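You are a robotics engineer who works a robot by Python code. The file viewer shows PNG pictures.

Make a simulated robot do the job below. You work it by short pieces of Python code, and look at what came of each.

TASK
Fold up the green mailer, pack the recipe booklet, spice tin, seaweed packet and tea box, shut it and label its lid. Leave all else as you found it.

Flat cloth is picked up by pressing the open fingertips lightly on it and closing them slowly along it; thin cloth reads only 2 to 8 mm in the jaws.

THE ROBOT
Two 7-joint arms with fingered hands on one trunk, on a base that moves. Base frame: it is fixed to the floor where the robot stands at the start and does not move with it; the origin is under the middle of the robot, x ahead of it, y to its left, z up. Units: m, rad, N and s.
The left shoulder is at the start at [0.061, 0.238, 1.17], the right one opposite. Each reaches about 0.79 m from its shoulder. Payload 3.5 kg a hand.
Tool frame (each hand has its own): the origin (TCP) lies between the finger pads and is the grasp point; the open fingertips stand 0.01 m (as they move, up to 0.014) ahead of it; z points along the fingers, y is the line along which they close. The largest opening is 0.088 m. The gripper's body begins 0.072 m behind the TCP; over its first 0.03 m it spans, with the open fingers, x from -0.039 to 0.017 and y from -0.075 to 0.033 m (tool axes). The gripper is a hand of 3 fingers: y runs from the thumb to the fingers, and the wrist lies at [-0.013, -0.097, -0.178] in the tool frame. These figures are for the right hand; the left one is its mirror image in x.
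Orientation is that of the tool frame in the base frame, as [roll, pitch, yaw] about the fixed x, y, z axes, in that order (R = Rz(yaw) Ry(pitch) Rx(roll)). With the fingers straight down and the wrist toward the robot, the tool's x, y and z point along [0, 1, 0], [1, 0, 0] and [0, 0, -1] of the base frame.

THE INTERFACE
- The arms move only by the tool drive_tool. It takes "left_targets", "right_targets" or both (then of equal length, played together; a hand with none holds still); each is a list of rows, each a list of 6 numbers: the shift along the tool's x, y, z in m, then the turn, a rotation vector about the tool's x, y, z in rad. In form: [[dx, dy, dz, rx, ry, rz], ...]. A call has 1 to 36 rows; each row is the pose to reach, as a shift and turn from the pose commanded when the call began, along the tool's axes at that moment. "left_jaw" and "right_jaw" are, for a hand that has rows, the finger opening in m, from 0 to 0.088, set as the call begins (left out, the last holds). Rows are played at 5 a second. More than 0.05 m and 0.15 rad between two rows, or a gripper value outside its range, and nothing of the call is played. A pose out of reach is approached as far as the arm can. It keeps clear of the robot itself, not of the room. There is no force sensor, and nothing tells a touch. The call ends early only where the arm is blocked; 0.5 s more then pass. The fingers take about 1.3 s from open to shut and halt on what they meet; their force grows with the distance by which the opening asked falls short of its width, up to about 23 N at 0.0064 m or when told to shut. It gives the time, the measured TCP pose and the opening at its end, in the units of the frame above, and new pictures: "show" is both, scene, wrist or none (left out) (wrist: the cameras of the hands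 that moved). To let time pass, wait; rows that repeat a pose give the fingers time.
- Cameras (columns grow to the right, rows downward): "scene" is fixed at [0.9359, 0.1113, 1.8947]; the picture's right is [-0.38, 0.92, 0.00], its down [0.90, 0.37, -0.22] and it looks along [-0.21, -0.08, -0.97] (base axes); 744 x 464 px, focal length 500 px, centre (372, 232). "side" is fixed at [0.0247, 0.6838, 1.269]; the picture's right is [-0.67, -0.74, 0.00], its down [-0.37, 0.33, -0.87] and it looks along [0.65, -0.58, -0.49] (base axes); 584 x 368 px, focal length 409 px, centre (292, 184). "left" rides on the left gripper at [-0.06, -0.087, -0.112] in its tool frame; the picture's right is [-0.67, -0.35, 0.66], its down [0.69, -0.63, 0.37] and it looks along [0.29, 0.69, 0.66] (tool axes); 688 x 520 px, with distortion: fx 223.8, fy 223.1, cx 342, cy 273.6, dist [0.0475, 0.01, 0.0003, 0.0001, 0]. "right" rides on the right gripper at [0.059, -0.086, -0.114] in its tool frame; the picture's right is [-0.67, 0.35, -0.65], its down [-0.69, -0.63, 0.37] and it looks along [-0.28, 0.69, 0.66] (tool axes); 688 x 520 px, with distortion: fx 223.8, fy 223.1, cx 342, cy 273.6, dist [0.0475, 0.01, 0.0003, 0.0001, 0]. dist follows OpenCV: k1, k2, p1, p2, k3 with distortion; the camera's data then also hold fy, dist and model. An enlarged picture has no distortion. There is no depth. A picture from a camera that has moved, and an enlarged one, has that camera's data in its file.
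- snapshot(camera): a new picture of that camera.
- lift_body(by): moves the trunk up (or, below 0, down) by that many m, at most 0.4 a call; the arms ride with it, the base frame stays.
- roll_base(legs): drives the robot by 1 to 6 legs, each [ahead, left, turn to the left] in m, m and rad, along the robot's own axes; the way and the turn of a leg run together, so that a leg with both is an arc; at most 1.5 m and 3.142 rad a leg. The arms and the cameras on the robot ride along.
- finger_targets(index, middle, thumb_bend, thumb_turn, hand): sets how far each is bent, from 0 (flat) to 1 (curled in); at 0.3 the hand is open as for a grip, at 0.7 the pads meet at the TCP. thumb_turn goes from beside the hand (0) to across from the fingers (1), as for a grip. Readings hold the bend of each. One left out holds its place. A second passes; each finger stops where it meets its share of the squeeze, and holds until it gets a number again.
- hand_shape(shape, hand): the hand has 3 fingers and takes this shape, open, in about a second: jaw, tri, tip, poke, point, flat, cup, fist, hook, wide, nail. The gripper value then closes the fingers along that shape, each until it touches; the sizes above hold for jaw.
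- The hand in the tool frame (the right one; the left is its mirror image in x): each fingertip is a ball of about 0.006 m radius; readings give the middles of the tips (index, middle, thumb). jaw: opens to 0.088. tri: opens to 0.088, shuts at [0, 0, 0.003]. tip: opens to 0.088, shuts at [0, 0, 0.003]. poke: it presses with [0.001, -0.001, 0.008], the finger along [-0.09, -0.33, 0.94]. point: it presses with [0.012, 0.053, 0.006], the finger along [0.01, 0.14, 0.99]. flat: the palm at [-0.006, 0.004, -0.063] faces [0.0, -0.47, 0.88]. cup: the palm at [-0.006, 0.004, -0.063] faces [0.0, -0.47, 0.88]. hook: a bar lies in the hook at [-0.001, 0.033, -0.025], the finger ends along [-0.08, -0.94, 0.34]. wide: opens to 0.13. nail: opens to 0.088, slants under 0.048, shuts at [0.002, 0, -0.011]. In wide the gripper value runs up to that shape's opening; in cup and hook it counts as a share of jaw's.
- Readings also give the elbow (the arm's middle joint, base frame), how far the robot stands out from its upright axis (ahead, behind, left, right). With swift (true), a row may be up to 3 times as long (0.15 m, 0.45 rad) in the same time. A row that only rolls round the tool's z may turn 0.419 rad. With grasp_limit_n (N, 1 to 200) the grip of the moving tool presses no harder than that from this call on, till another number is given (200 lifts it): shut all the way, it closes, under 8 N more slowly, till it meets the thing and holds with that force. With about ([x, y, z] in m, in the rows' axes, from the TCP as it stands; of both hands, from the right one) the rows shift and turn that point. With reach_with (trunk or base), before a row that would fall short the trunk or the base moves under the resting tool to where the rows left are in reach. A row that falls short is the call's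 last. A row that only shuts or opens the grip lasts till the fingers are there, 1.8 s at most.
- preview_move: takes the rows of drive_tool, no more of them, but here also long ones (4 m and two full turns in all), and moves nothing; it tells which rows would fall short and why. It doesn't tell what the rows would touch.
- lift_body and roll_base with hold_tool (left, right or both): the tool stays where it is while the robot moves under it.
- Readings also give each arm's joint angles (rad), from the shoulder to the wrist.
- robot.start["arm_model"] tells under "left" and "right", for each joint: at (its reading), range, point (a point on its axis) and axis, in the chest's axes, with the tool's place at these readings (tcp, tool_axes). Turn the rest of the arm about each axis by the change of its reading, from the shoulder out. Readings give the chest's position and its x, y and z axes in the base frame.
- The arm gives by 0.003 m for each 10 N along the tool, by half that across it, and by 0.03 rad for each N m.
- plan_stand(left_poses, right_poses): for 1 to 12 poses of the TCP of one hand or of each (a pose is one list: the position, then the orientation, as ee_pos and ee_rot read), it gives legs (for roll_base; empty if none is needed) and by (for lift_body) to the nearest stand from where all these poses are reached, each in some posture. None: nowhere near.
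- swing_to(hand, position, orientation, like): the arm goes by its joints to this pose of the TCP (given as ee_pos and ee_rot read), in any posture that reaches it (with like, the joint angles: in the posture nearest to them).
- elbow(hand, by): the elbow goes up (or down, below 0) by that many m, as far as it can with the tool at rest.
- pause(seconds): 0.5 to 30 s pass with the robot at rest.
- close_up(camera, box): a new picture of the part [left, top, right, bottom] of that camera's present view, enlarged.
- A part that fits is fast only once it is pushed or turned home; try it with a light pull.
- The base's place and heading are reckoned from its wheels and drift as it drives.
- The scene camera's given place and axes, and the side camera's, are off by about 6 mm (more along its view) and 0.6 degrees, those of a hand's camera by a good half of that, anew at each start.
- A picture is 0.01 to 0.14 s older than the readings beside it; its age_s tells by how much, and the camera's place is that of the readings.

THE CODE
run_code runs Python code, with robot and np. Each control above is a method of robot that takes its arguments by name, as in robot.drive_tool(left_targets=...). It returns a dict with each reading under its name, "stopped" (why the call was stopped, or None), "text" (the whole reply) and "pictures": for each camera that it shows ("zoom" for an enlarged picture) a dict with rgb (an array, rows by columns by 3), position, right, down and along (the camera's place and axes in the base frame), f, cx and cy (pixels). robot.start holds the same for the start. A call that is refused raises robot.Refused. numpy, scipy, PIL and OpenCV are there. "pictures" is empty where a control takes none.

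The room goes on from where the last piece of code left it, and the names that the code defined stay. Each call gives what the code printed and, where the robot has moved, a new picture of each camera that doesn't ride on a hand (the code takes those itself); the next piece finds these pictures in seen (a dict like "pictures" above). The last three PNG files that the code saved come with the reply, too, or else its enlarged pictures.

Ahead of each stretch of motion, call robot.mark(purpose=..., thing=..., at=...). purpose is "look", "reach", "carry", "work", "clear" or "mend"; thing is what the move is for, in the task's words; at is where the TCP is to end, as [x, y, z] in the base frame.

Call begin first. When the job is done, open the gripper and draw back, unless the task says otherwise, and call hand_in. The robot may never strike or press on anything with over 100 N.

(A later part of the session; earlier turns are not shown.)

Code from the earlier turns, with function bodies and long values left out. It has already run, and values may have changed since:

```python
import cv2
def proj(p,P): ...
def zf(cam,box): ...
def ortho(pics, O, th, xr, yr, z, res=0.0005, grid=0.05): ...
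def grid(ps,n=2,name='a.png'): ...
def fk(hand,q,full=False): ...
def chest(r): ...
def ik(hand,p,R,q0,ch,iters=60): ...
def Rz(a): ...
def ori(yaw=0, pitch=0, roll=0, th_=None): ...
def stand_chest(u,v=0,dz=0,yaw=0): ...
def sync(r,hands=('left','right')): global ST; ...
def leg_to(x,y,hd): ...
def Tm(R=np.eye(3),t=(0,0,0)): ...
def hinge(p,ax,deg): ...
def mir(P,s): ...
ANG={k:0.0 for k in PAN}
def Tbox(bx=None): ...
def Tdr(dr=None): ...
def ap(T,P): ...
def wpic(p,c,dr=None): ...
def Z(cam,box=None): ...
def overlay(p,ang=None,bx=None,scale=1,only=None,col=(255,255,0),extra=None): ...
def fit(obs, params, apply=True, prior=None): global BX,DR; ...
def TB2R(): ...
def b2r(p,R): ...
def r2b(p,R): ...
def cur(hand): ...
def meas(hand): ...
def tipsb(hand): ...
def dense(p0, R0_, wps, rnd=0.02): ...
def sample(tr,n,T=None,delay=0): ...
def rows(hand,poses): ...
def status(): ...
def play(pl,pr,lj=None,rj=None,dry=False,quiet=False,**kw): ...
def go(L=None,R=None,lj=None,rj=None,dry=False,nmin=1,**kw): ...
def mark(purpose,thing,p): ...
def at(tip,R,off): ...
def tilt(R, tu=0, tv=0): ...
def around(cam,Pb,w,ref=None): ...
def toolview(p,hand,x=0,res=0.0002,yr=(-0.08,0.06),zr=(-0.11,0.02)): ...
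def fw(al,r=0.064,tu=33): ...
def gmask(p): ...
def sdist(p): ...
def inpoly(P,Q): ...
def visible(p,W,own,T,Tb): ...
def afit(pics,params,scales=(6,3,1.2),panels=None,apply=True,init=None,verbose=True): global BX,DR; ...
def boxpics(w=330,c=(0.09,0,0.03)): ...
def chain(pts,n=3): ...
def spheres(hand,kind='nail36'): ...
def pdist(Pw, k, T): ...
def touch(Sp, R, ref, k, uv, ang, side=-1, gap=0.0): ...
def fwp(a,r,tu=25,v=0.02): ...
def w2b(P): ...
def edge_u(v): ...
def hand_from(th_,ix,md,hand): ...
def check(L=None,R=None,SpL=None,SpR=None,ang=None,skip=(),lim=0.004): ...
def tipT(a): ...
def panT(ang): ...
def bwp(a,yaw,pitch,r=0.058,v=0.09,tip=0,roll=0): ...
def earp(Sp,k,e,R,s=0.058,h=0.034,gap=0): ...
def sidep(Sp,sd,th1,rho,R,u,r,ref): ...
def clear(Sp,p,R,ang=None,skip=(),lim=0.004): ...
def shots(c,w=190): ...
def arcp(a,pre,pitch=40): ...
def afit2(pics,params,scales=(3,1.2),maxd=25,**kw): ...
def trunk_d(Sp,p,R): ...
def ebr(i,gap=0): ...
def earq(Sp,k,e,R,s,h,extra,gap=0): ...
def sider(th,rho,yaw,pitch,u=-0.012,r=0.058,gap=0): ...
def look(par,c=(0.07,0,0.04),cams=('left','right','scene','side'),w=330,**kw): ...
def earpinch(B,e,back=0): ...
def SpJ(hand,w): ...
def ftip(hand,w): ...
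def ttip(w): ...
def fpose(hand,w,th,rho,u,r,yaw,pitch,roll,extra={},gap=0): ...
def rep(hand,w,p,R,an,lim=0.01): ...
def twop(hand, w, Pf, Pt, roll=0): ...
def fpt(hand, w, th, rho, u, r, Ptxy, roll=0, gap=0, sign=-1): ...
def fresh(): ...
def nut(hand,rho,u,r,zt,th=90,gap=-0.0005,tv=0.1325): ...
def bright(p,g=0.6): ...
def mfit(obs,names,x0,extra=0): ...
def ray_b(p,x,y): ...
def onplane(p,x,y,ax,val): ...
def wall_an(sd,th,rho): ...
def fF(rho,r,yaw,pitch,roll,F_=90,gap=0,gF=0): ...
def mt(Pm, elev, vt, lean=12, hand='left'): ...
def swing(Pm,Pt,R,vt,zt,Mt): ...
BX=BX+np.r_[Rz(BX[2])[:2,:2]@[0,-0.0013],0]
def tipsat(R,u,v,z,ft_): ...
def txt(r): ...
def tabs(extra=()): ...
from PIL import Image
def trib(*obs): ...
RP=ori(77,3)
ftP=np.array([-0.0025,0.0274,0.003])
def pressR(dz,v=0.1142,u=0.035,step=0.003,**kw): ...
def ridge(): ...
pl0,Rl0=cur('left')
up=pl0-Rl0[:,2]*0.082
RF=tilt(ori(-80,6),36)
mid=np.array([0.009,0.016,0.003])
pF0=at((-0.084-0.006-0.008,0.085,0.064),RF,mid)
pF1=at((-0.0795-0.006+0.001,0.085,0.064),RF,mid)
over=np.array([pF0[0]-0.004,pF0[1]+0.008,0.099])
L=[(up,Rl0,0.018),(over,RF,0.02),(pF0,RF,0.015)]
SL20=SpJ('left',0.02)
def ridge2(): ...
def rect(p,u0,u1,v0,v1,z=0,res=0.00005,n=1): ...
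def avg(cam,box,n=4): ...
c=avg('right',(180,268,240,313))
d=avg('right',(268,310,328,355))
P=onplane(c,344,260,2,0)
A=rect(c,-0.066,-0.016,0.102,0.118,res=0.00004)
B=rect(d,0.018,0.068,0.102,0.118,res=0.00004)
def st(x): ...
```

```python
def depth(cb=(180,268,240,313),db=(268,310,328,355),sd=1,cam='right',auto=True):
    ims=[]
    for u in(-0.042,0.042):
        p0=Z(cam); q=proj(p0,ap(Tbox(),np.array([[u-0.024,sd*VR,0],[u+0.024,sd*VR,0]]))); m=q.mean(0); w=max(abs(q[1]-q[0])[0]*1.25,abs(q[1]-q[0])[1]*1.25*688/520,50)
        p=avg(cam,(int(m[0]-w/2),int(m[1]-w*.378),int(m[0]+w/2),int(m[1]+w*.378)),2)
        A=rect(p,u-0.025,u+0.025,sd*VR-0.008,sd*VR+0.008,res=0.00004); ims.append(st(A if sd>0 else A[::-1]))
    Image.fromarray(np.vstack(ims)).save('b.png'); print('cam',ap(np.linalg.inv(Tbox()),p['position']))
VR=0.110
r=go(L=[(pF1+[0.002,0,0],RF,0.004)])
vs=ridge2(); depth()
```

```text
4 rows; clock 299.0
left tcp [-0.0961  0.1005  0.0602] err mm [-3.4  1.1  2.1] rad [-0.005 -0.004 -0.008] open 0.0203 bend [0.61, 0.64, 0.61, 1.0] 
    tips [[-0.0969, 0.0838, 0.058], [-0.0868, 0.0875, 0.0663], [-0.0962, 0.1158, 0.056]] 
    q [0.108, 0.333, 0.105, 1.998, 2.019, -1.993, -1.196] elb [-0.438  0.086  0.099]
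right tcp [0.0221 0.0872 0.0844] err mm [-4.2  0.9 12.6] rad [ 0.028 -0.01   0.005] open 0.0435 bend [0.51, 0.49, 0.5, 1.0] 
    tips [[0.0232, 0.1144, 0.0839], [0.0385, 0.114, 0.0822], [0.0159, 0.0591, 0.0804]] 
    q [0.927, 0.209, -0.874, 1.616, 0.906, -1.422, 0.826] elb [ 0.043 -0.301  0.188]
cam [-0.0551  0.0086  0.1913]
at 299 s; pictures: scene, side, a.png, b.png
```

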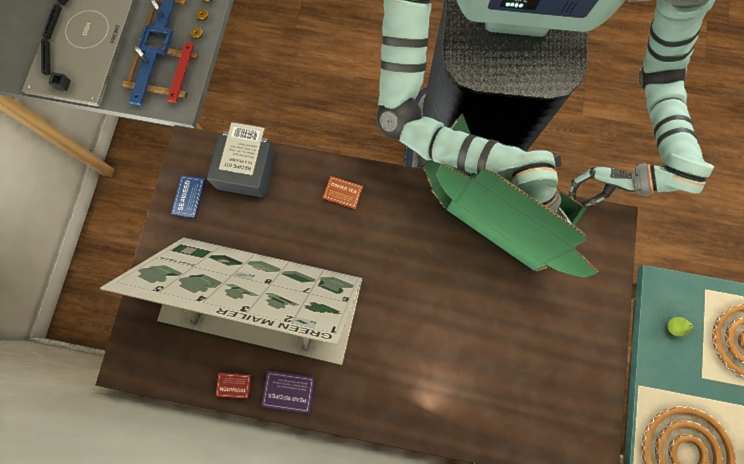

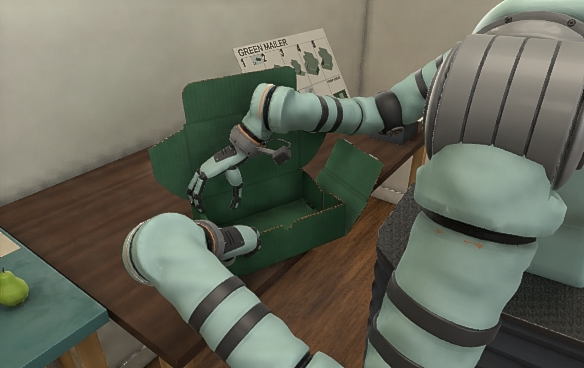

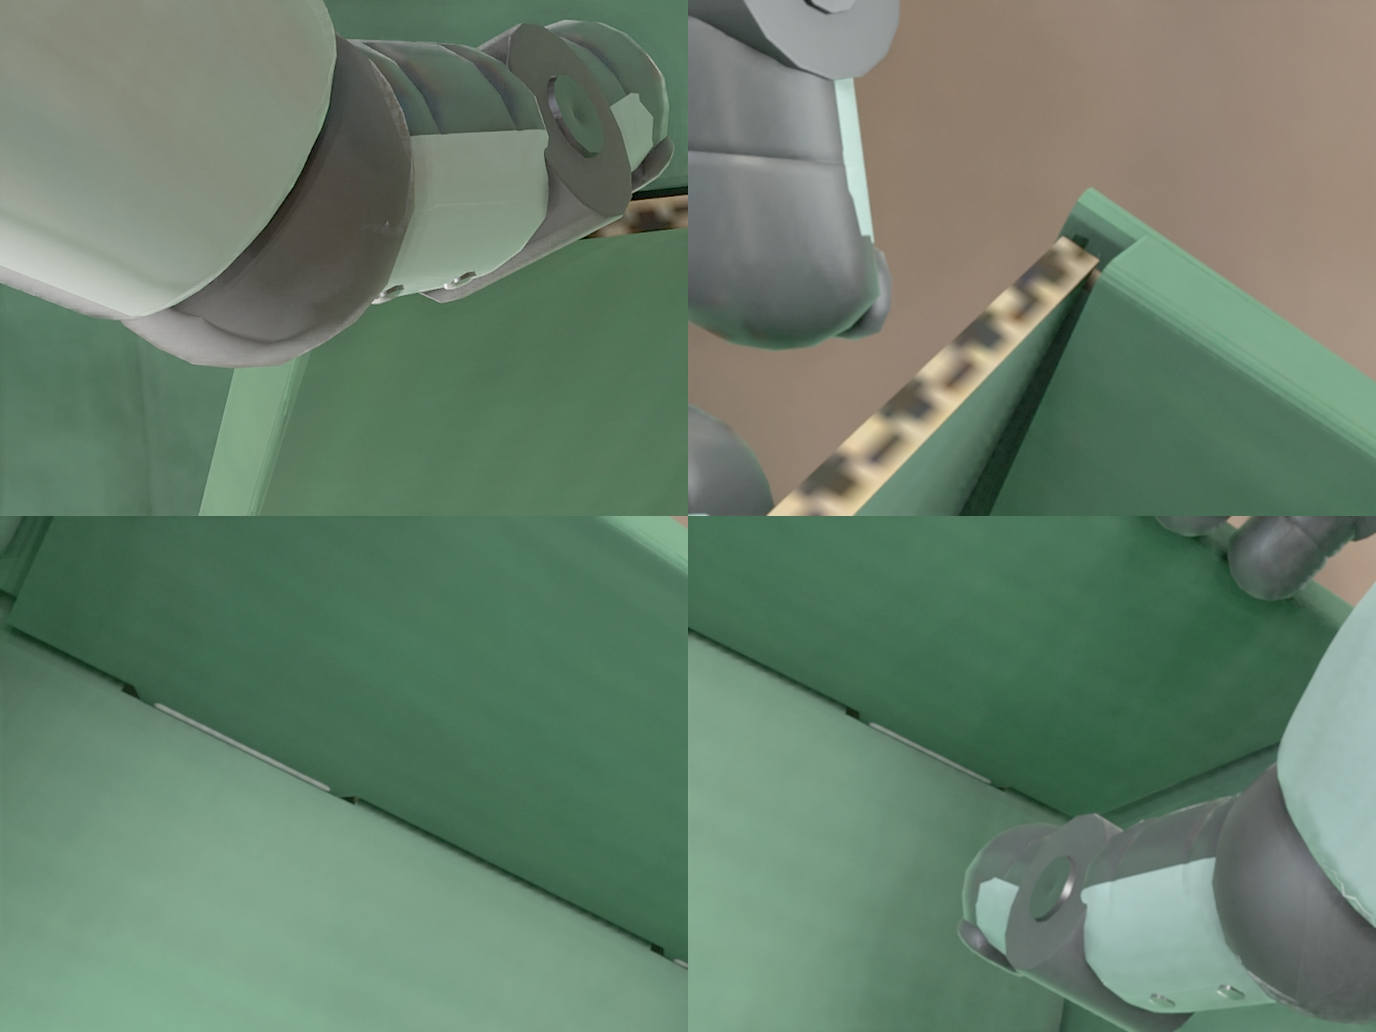

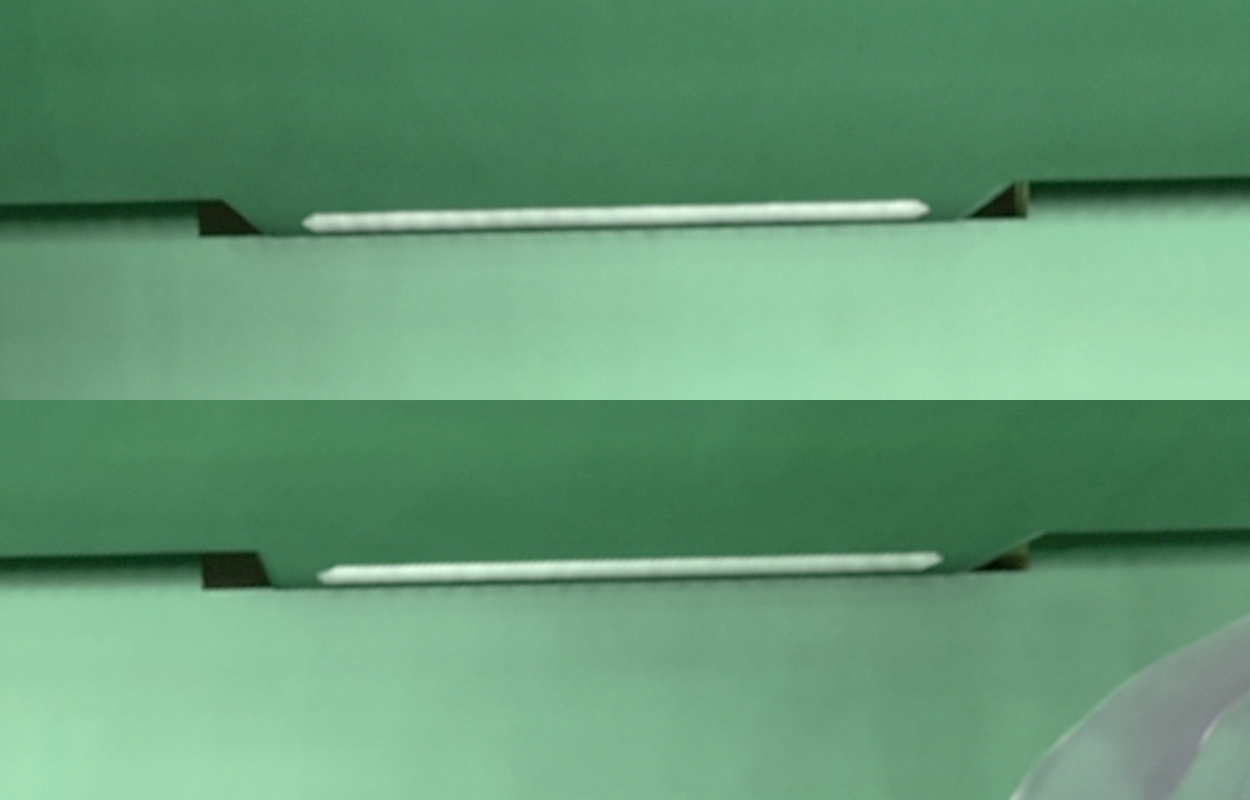

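```python
RPin=tilt(ori(-90,6),32); pPin=np.array([0.001,0.1155,0.024])
up=pPin-RPin[:,2]*0.078
mark('work','left inner wall of the mailer',pPin)
pl_=cur('left')[0]
r=go(L=[(pl_+[-0.010,0.004,0.025],RF,0.015),(np.array([-0.095,0.112,0.102]),RF,0.018),(up,RPin,0.02),(pPin,RPin,0.016)])
vs=ridge()
```

```text
11 rows; clock 301.7
left tcp [-0.0003  0.1149  0.0256] err mm [-1.3 -0.6  1.6] rad [-0.001 -0.    -0.002] open 0.0207 bend [0.61, 0.61, 0.6, 1.0] 
    tips [[-0.0036, 0.0988, 0.0218], [0.0073, 0.0987, 0.0289], [0.002, 0.132, 0.0224]] 
    q [0.442, 0.297, -0.026, 1.571, 1.888, -2.026, -1.321] elb [-0.342  0.12   0.116]
right tcp [0.0225 0.0869 0.0844] err mm [-3.9  0.7 12.6] rad [ 0.031 -0.007  0.005] open 0.0441 bend [0.51, 0.49, 0.5, 1.0] 
    tips [[0.0235, 0.1142, 0.084], [0.0374, 0.1136, 0.083], [0.0163, 0.0589, 0.0803]] 
    q [0.925, 0.209, -0.873, 1.62, 0.906, -1.422, 0.826] elb [ 0.044 -0.302  0.187]
at 302 s; pictures: scene, side, a.png
```

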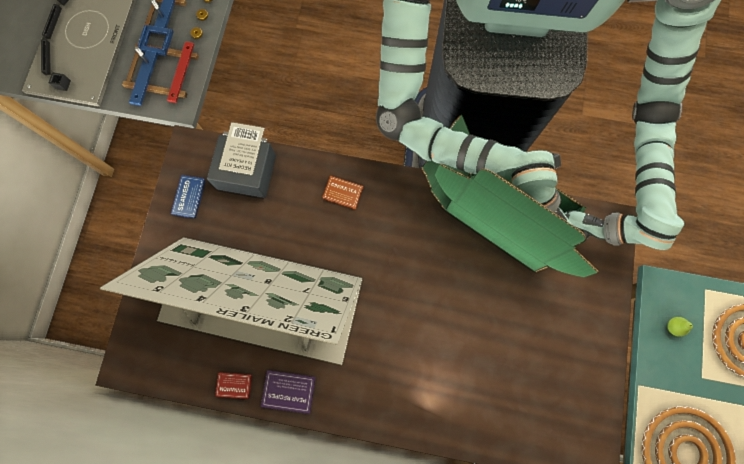

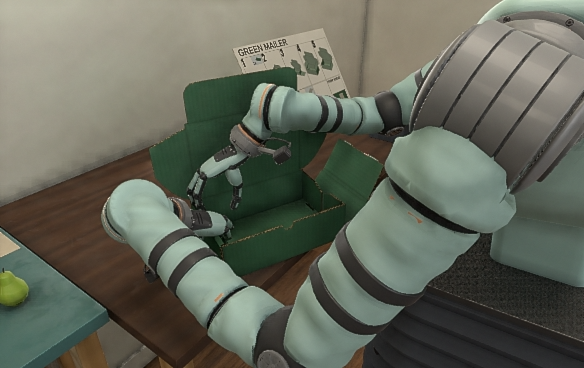

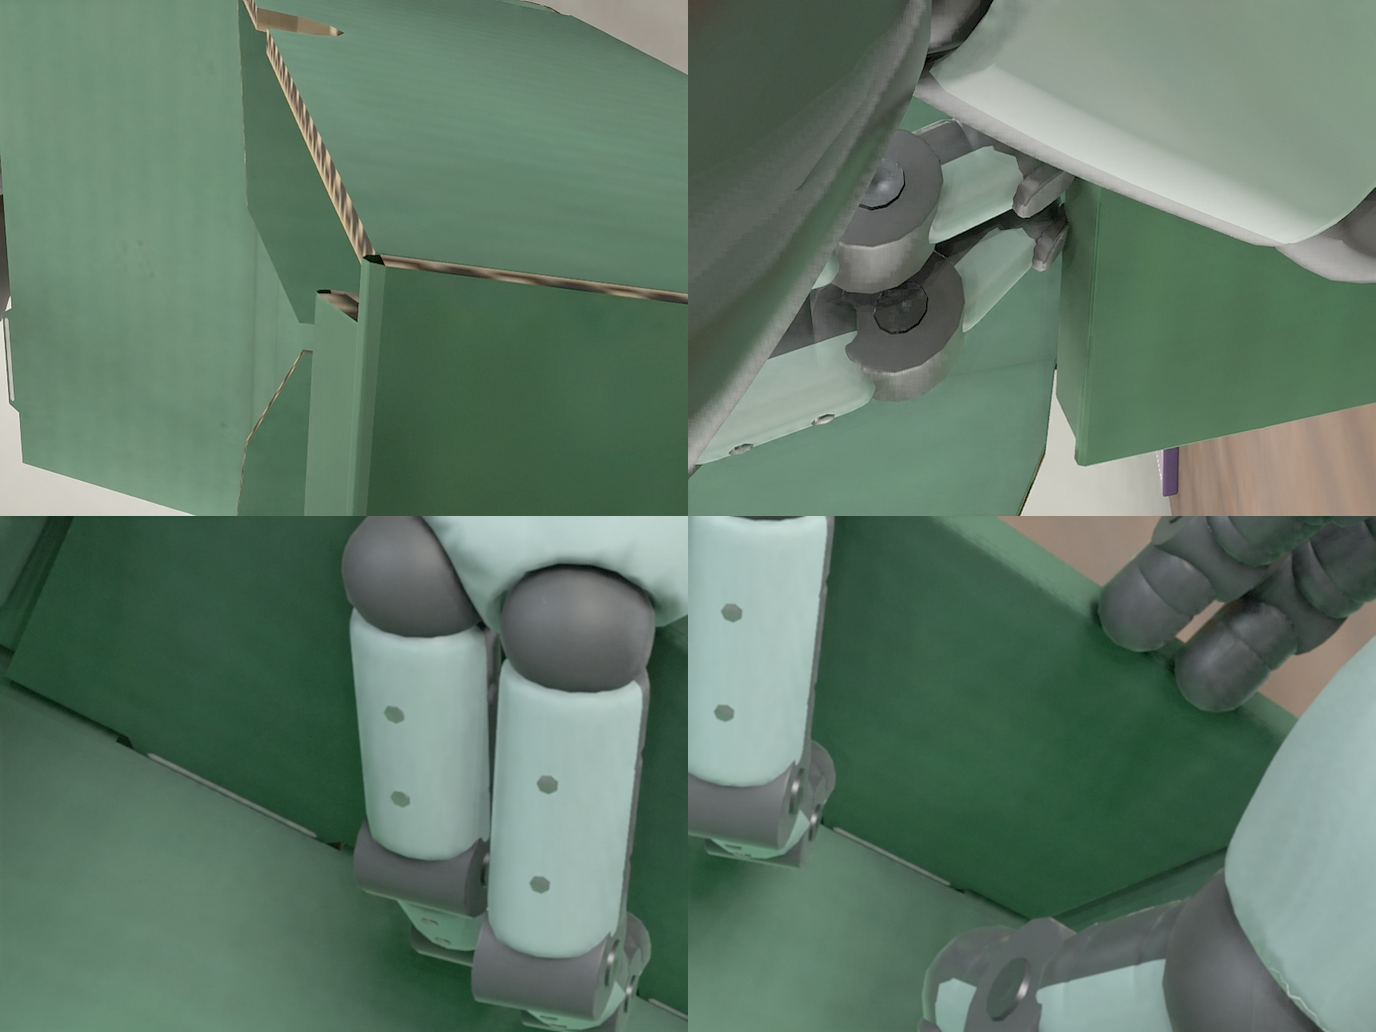

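```python
r=go(L=[(pPin,RPin,0.01)],lj=0.0,nmin=1,grasp_limit_n=6)
vs=ridge(); depth()
```

```text
1 rows; clock 303.4
left tcp [0.0005 0.1159 0.0253] err mm [-0.5  0.4  1.3] rad [ 0.    -0.    -0.002] open 0.0059 bend [0.69, 0.68, 0.66, 1.0] 
    tips [[-0.0018, 0.1073, 0.0217], [0.0098, 0.1076, 0.0277], [0.0026, 0.1258, 0.0227]] 
    q [0.44, 0.297, -0.024, 1.573, 1.887, -2.025, -1.323] elb [-0.337  0.121  0.116]
right tcp [0.0235 0.0893 0.0835] err mm [-2.9  3.1 11.7] rad [ 0.028 -0.002  0.006] open 0.044 bend [0.5, 0.49, 0.5, 1.0] 
    tips [[0.025, 0.1173, 0.0826], [0.0383, 0.1161, 0.082], [0.0173, 0.0612, 0.0795]] 
    q [0.925, 0.209, -0.873, 1.62, 0.909, -1.421, 0.826] elb [ 0.044 -0.302  0.187]
cam [-0.0529  0.0097  0.1917]
at 303 s; pictures: scene, side, a.png, b.png
```

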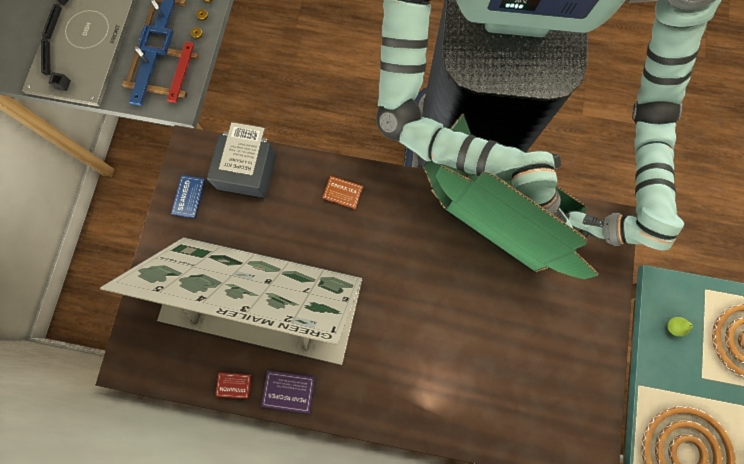

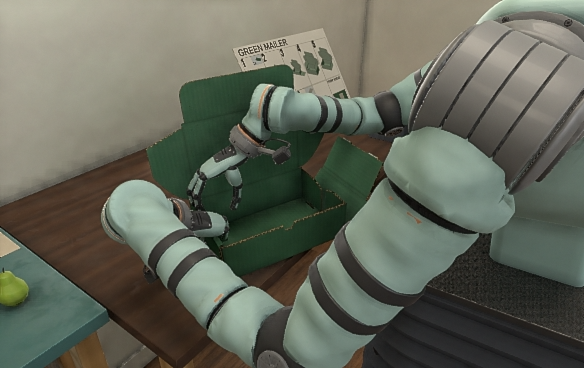

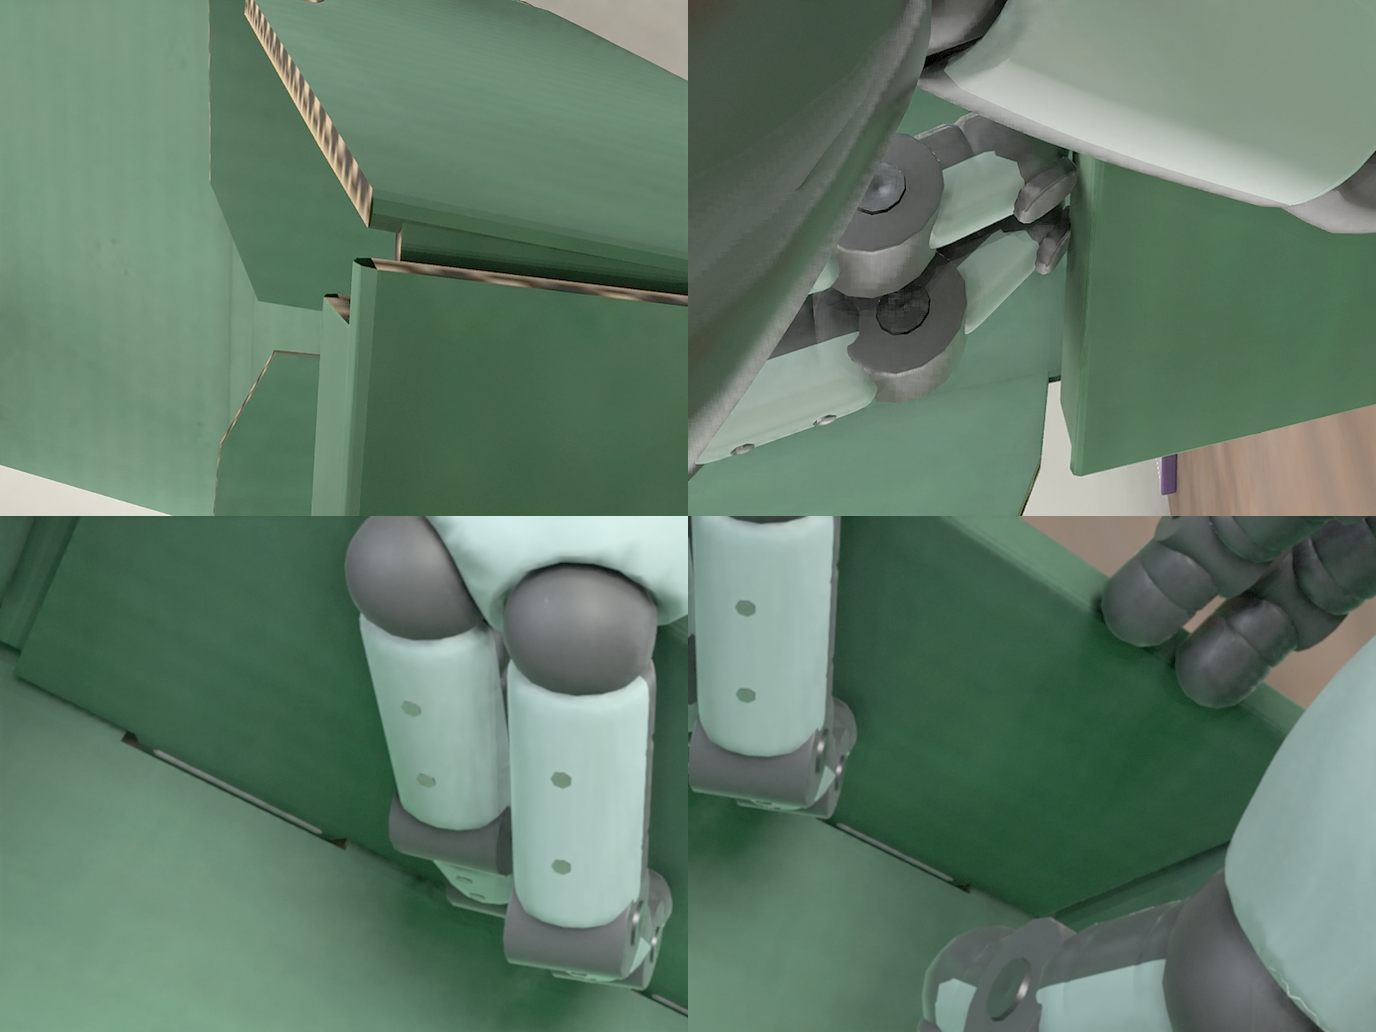

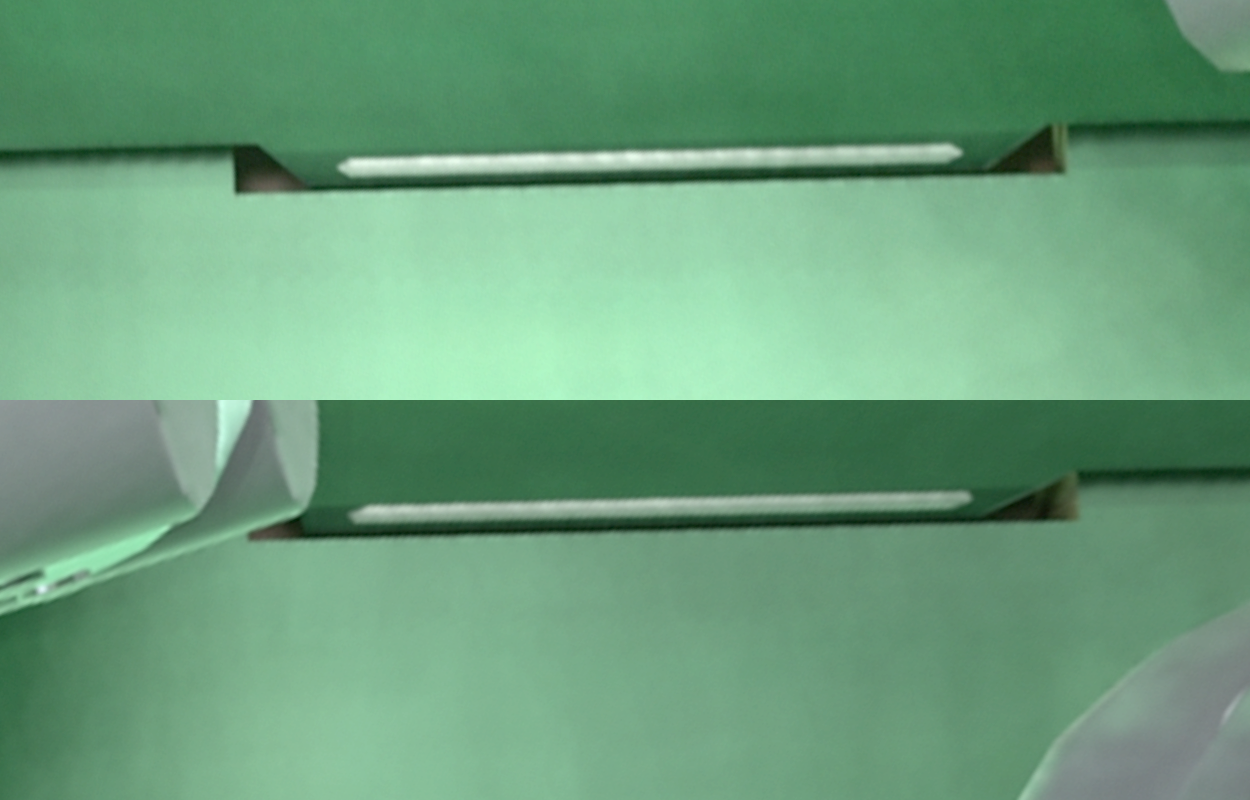

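```python
r=pressR(0.019,v=0.1145,step=0.003)
vs=ridge(); depth()
```

```text
3 rows; clock 304.4
left tcp [0.0003 0.1163 0.0254] err mm [-0.7  0.8  1.4] rad [ 0.    -0.002 -0.002] open 0.0059 bend [0.69, 0.69, 0.66, 1.0] 
    tips [[-0.0028, 0.1089, 0.0214], [0.0089, 0.1087, 0.0287], [0.0015, 0.1273, 0.0225]] 
    q [0.442, 0.295, -0.024, 1.567, 1.887, -2.026, -1.326] elb [-0.336  0.12   0.118]
right tcp [0.0239 0.0906 0.0819] err mm [-2.5  2.3 16.1] rad [ 0.042 -0.002  0.005] open 0.0444 bend [0.5, 0.49, 0.5, 1.0] 
    tips [[0.0255, 0.1186, 0.0814], [0.0376, 0.1174, 0.0815], [0.0176, 0.0625, 0.0775]] 
    q [0.922, 0.206, -0.874, 1.611, 0.895, -1.396, 0.815] elb [ 0.042 -0.302  0.188]
cam [-0.0545  0.0102  0.1893]
at 304 s; pictures: scene, side, a.png, b.png
```

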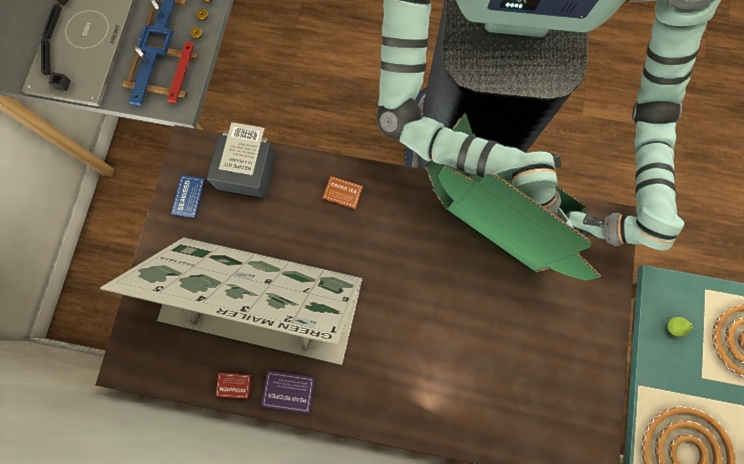

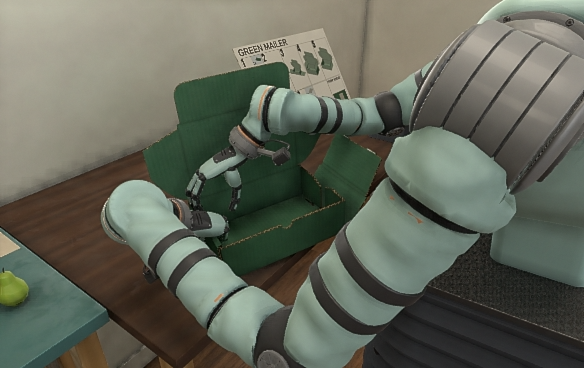

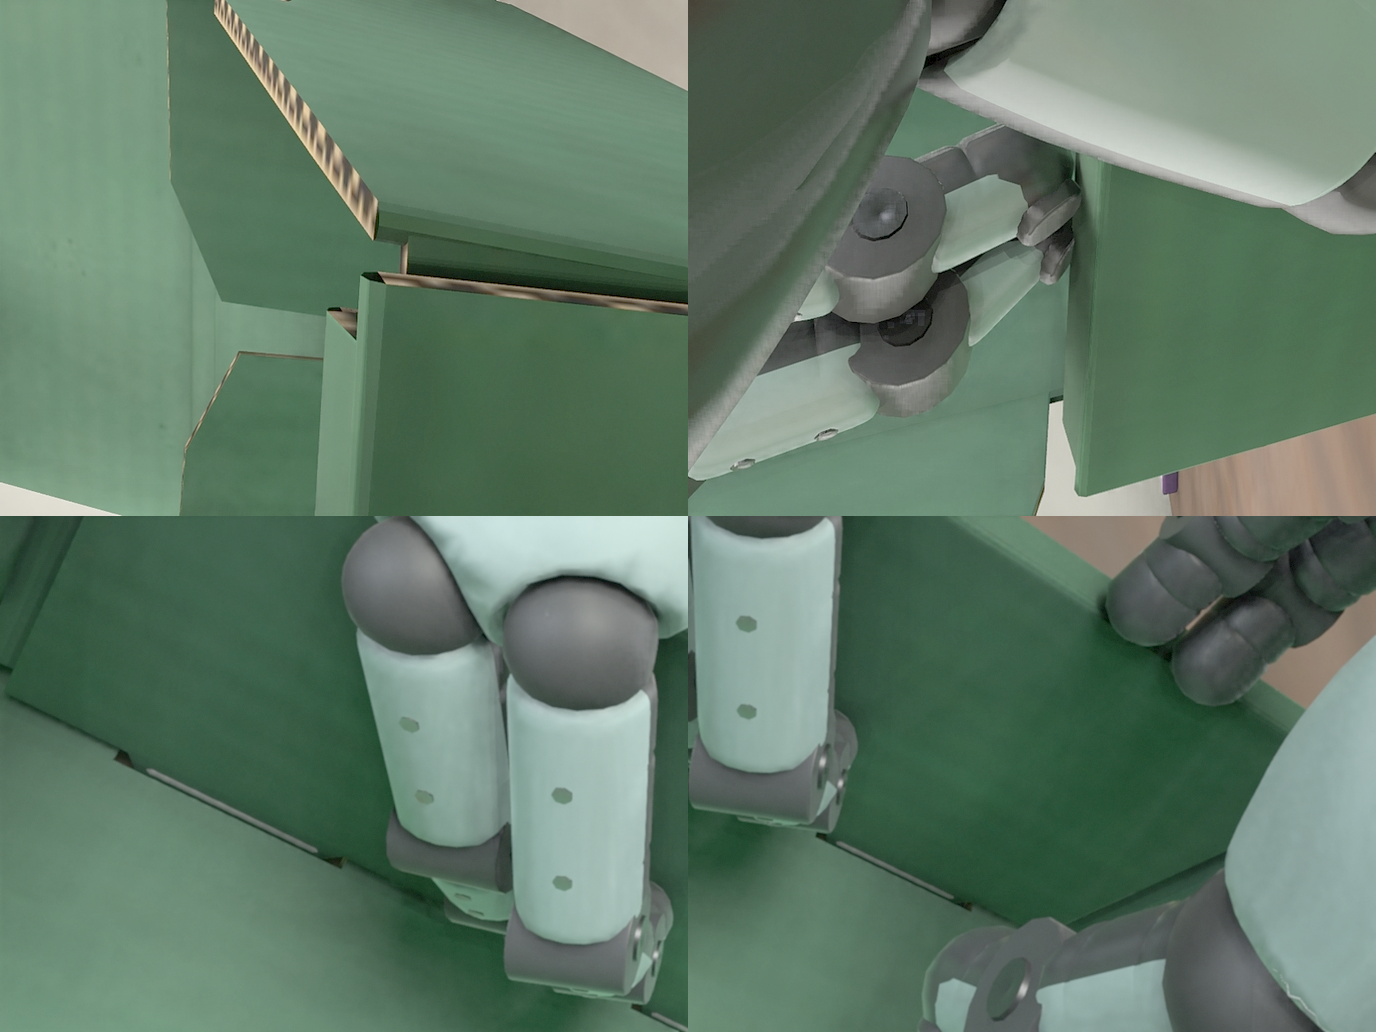

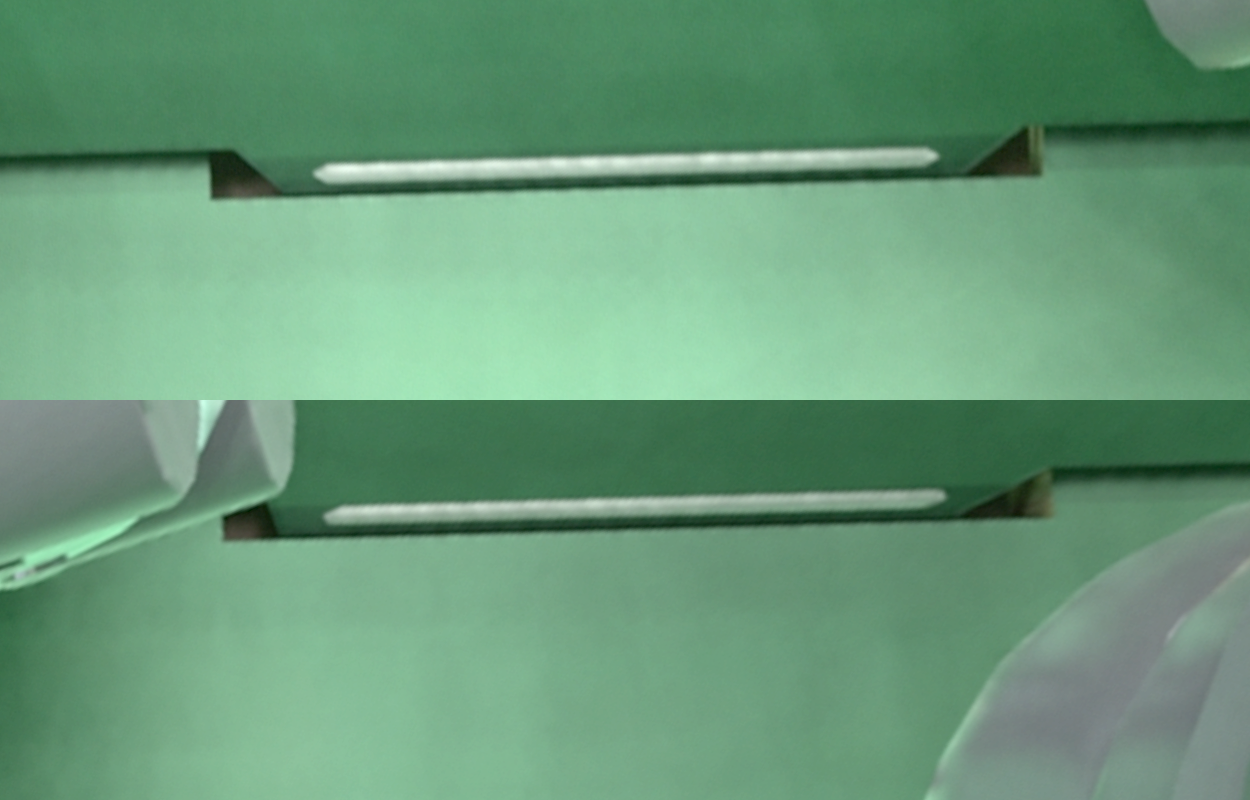

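```python
def showW(W):
    for w_ in W:
        R_=w_[1]; print('  ',np.round(w_[0],4),'z',R_[:,2].round(2),'y',R_[:,1].round(2),w_[2:])
for nm in ('W3','Wp','W2'):
    print(nm)
    try: showW(globals()[nm])
    except Exception as e: print(e)
```

```text
W3
'float' object is not iterable
Wp
   [-0.0338  0.129   0.0645] z [-0.34  0.52 -0.79] y [ 0.49 -0.62 -0.62] ()
   [-0.0157  0.1463  0.0566] z [-0.01  0.42 -0.91] y [ 0.03 -0.91 -0.42] ()
W2
'float' object is not iterable
at 304 s; pictures: none, as the robot has not moved
```

```python
ANG.update(F=88,B=90,oL=90,sL=81,iL=99,oR=55,sR=0,iR=0,lid=0)
def xf(P,R,bx):
    M=np.linalg.inv(Tbox())@Tbox(bx); return ap(M,np.array(P,float)),M[:3,:3]@R
def rollpose(th,rho,r,pitch,lean=0,u=-0.005,w=0.055,yaw=88,gap=0):
    an={'oR':th,'sR':rho*0.45,'iR':rho*0.55}; R=tilt(ori(yaw,pitch),lean)
    p,R=touch(SpJ('right',w)[10:30],R,ftip('right',w),'iR',(u,-(0.2055+r)),an,gap=gap); return p,R,an
BXt=np.array([0.600,0.280,np.radians(17)])
cl=np.array([0.001,0.1155,0]); cw0=ap(Tbox(),cl)[:2]; cw1=ap(Tbox(BXt),cl)[:2]
def bxat(s):
    th=BX[2]+(BXt[2]-BX[2])*s; c=cw0+(cw1-cw0)*s; return np.r_[c-Rz(th)[:2,:2]@cl[:2],th]
ph,Rh_,an=rollpose(55,0,0.056,58,gap=0.03,yaw=82); print(ph); rep('right',0.055,ph,Rh_,an,lim=0.04)
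p0,R0_=meas('right')
Rw=[(p0+[-0.004,-0.006,0.03],R0_,0.02),(np.array([-0.02,0.0,0.16]),ori(75,20),0.04),(np.array([-0.03,-0.20,0.21]),ori(75,48),0.04,0.05),(ph+[-0.01,-0.02,0.05],Rh_,0.035),(ph,Rh_,0.02)]
tr=dense(*cur('right'),Rw); n=int(np.ceil(tr[0][-1]))+1; PR=sample(tr,n)
pl0,Rl0=cur('left'); SS=[np.clip((i+1-2)/(n-4),0,1) for i in range(n)]; SS=[s*s*(3-2*s) for s in SS]
PLr=[xf(pl0+[0,0,0.001],Rl0,bxat(s)) for s in SS]; PRr=[xf(*x,bxat(s)) for x,s in zip(PR,SS)]
for i,x in enumerate(PR):
    c=clear(SpJ('right',0.055),*x,None,lim=0.015)
    if c: print(i,c)
print(n,trunk_d(SpJ('right',0.055),*PRr[-1]),ap(Tbox(),PRr[-1][0]))
play(PLr,PRr,dry=True)
```

```text
[-0.0098 -0.2535  0.0634]
  tcp [-0.0098 -0.2535  0.0634] f [-0.005 -0.234  0.09 ] t [-0.012 -0.27   0.034] {'iR': (30.0, 26)} (0.092, 38)
0 {'eBL': (4.3, 29), 'oL': (0.3, 19), 'sL': (-2.8, 29), 'iL': (-1.6, 29)}
18 (0.319, 19) [0.6648 0.0347 0.8462]
18 rows every row is in reach
left fingertips at the last pose, as now bent (base frame): [[0.561, 0.388, 0.805], [0.572, 0.391, 0.812], [0.559, 0.406, 0.806]]
right fingertips at the last pose, as now bent (base frame): [[0.654, 0.056, 0.87], [0.667, 0.059, 0.87], [0.664, 0.026, 0.822]]
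at 304 s; pictures: scene, side
```

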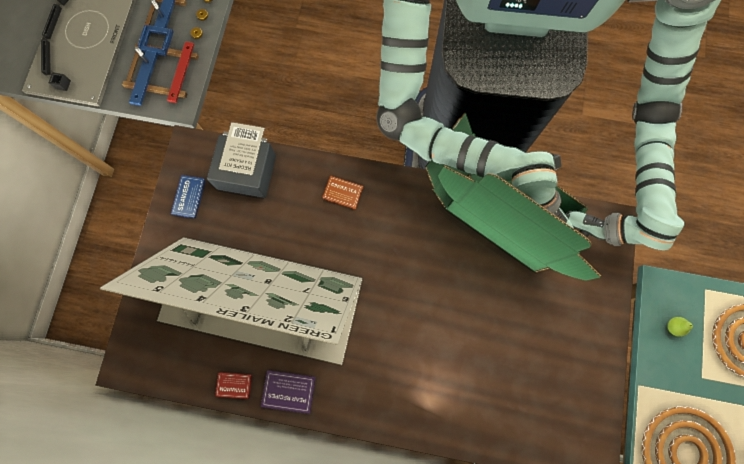

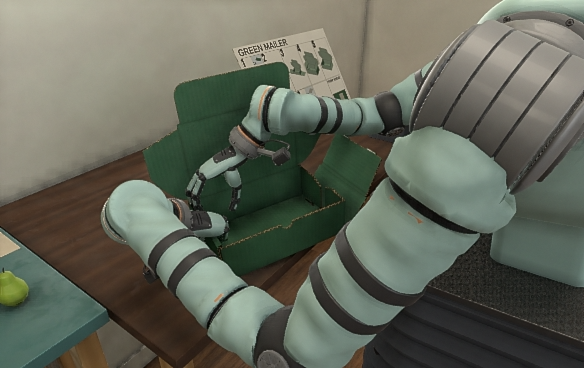

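```python
ph,Rh_,an=rollpose(55,0,0.052,38,gap=0.028,yaw=82); print(ph); rep('right',0.055,ph,Rh_,an,lim=0.04)
Rw=[(p0+[-0.004,-0.004,0.03],R0_,0.02),(np.array([-0.02,0.0,0.16]),ori(75,15),0.04),(np.array([-0.025,-0.225,0.205]),ori(76,32),0.04,0.05),(ph+[-0.006,-0.028,0.06],Rh_,0.035),(ph,Rh_,0.025)]
tr=dense(*cur('right'),Rw); n=int(np.ceil(tr[0][-1]))+1; PR=sample(tr,n)
SS=[np.clip((i+1-2)/(n-5),0,1) for i in range(n)]; SS=[s*s*(3-2*s) for s in SS]
PLr=[xf(pl0+[0,0,0.001],Rl0,bxat(s)) for s in SS]; PRr=[xf(*x,bxat(s)) for x,s in zip(PR,SS)]
bad=[(i,c) for i,c in enumerate(clear(SpJ('right',0.055),*x,None,lim=0.015) for x in PR) if c]; print(bad)
if len(bad)<=1:
    mark('carry','green mailer, back onto the table',PLr[-1][0])
    r=play(PLr,PRr,lj=0.0,rj=0.055,grasp_limit_n=200)
    BX=BXt.copy(); ps=look(['BX','oR'])
```

```text
[-0.0109 -0.2618  0.0667]
  tcp [-0.0109 -0.2618  0.0667] f [-0.005 -0.234  0.085] t [-0.014 -0.287  0.044] {'iR': (28.0, 24)} (0.094, 38)
[(0, {'eBL': (4.3, 29), 'oL': (0.2, 19), 'sL': (-2.7, 29), 'iL': (-1.6, 29)})]
18 rows; clock 309.1
left tcp [0.008  0.1095 0.0263] err mm [-0.5  1.1  1.3] rad [0.    0.002 0.001] open 0.0031 bend [0.7, 0.69, 0.66, 1.0] 
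    tips [[0.0083, 0.1024, 0.0218], [0.0193, 0.1075, 0.0296], [0.0055, 0.118, 0.024]] 
    q [0.251, 0.248, -0.099, 1.868, 1.344, -1.531, -1.051] elb [-0.383  0.082  0.096]
right tcp [ 0.193  -0.2193  0.0672] err mm [-1.8  0.6  0.6] rad [0.001 0.001 0.002] open 0.0543 bend [0.45, 0.45, 0.46, 0.99] 
    tips [[0.1767, -0.1949, 0.086], [0.1906, -0.1888, 0.0843], [0.2037, -0.2422, 0.0444]] 
    q [0.4, 0.773, -0.192, 1.339, 2.594, -1.614, -1.07] elb [ 0.033 -0.535  0.183]
BX [0.5998 0.2764 0.2651] {'oR': 53.8} unfit []
at 309 s; pictures: scene, side, a.png
```

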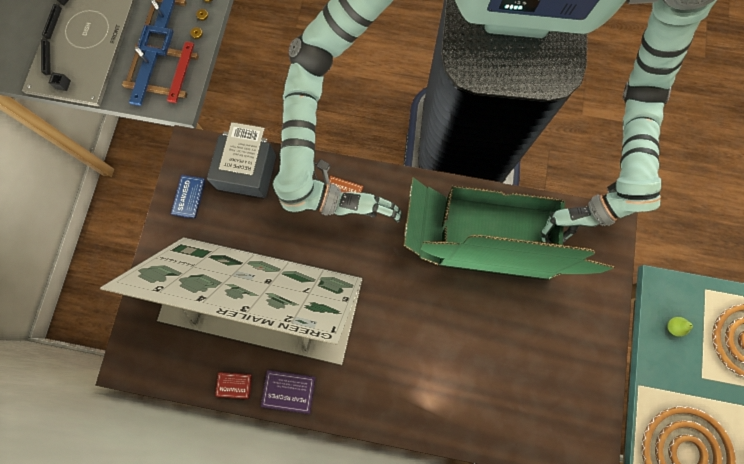

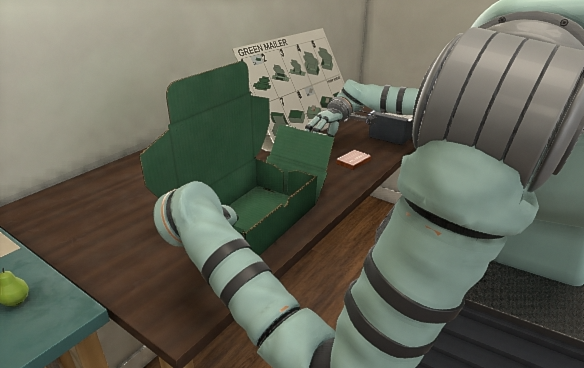

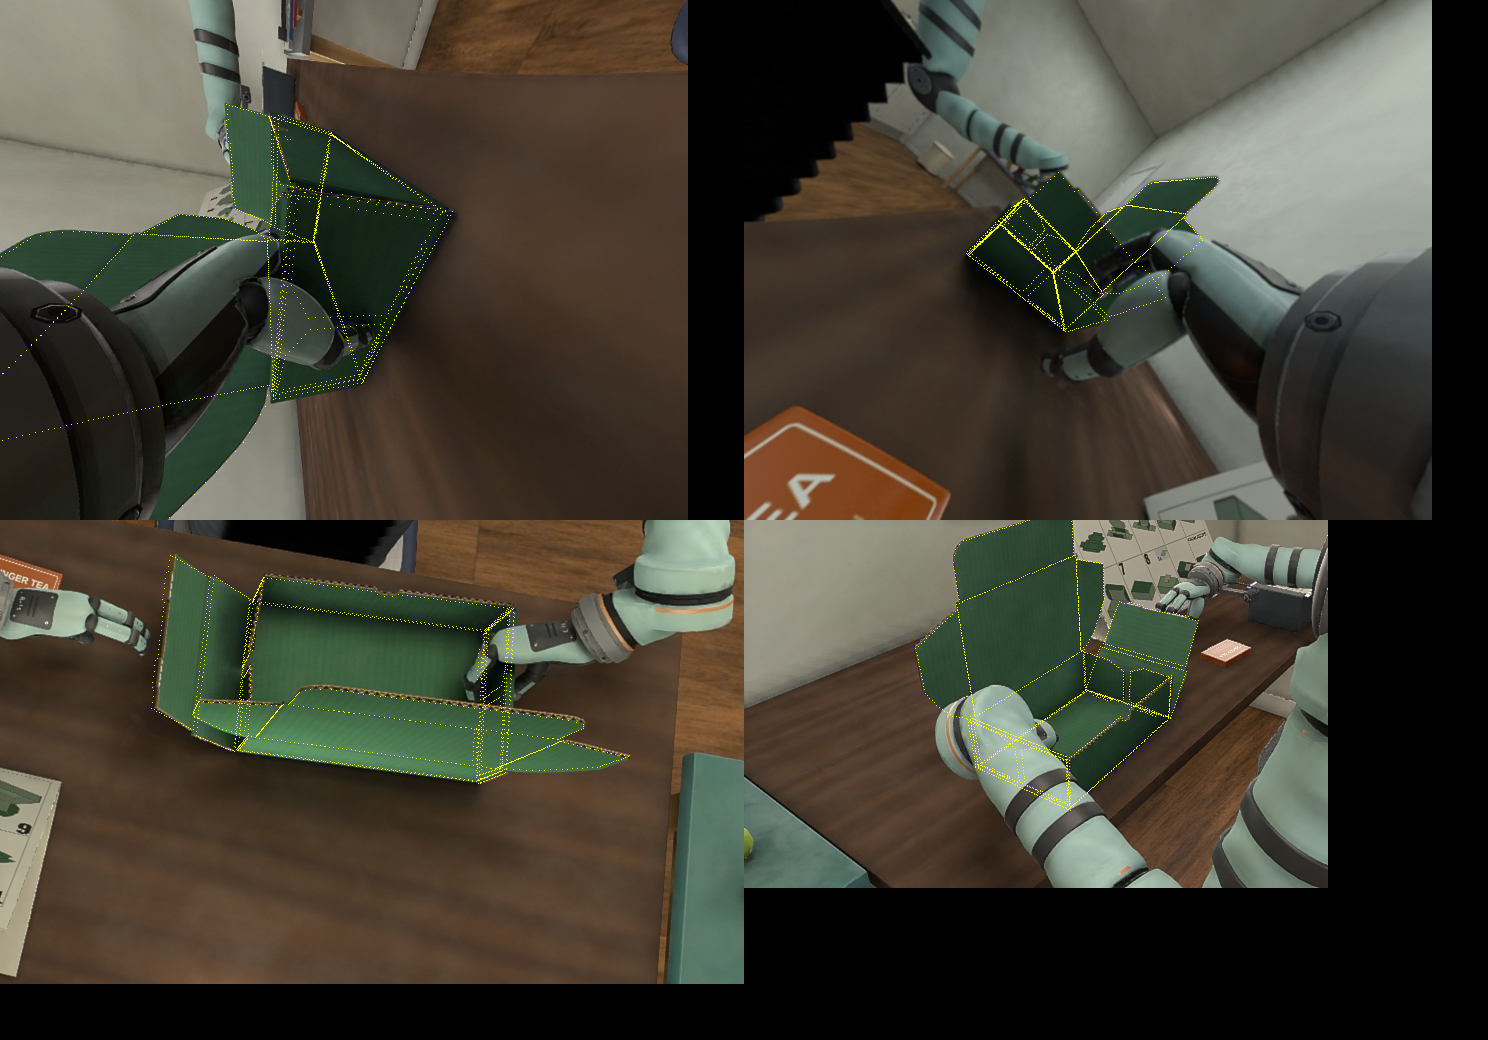

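```python
s1=around('scene',np.array([0.0,-0.14,0.06]),130); s2=around('side',np.array([0.0,-0.14,0.06]),130); r1=Z('right',(200,150,440,340))
afit2([s1,s2,r1],['eFR','eBR','oR','iR','F','B'])
grid([overlay(x) for x in(s1,s2,r1)],2,'a.png')
print(cur('left')[0],meas('left')[0])
keys=[(54,0,0.052,38,0),(70,5,0.052,36,0),(90,20,0.052,34,0),(90,50,0.048,28,4),(90,90,0.046,17,10),(90,115,0.044,10,16),(90,140,0.044,6,22),(90,168,0.046,6,27)]
KP=[]
for th,rho,r_,pit,ln in keys:
    p,R_,an=rollpose(th,rho,r_,pit,ln,u=-0.004); KP.append((p,R_,an)); an2={**an,'eFR':90,'eBR':90}
    print(th,rho,end=' '); rep('right',0.055,p,R_,an2,lim=0.012)
```

```text
BX [0.5998 0.2764 0.2651] {'eFR': 86.3, 'eBR': 89.1, 'oR': 49.7, 'iR': 14.1, 'F': 87.1, 'B': 90.3} unfit []
[-0.0015  0.1189  0.025 ] [-0.0015  0.1201  0.0263]
54 0   tcp [-0.007  -0.2417  0.0807] f [-0.004 -0.214  0.099] t [-0.008 -0.267  0.058] {'iR': (0.0, 24)} (0.307, 19)
70 5   tcp [-0.007  -0.2019  0.1067] f [-0.004 -0.173  0.124] t [-0.008 -0.228  0.085] {'iR': (0.0, 26)} (0.295, 16)
90 20   tcp [-0.007  -0.1406  0.1159] f [-0.004 -0.111  0.132] t [-0.008 -0.168  0.096] {'iR': (0.0, 29)} (0.267, 38)
90 50   tcp [-0.0062 -0.1195  0.1034] f [-0.004 -0.089  0.117] t [-0.006 -0.149  0.086] {'iR': (0.0, 19)} (0.251, 38)
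90 90   tcp [-0.0059 -0.1058  0.0799] f [-0.004 -0.073  0.087] t [-0.005 -0.138  0.068] {'oR': (6.8, 9), 'sR': (8.1, 8), 'iR': (0.0, 19)} (0.23, 38)
90 115   tcp [-0.0063 -0.108   0.0639] f [-0.004 -0.075  0.067] t [-0.005 -0.141  0.056] {'oR': (10.1, 9), 'iR': (0.0, 19)} (0.215, 38)
90 140   tcp [-0.0067 -0.116   0.0475] f [-0.004 -0.083  0.049] t [-0.006 -0.15   0.042] {'iR': (0.0, 19)} (0.206, 38)
90 168   tcp [-0.0066 -0.1315  0.031 ] f [-0.004 -0.098  0.033] t [-0.005 -0.165  0.026] {'eFR': (4.9, 11), 'oR': (6.5, 11), 'sR': (1.2, 11), 'iR': (0.0, 11)} (0.207, 38)
at 309 s; pictures: a.png
```

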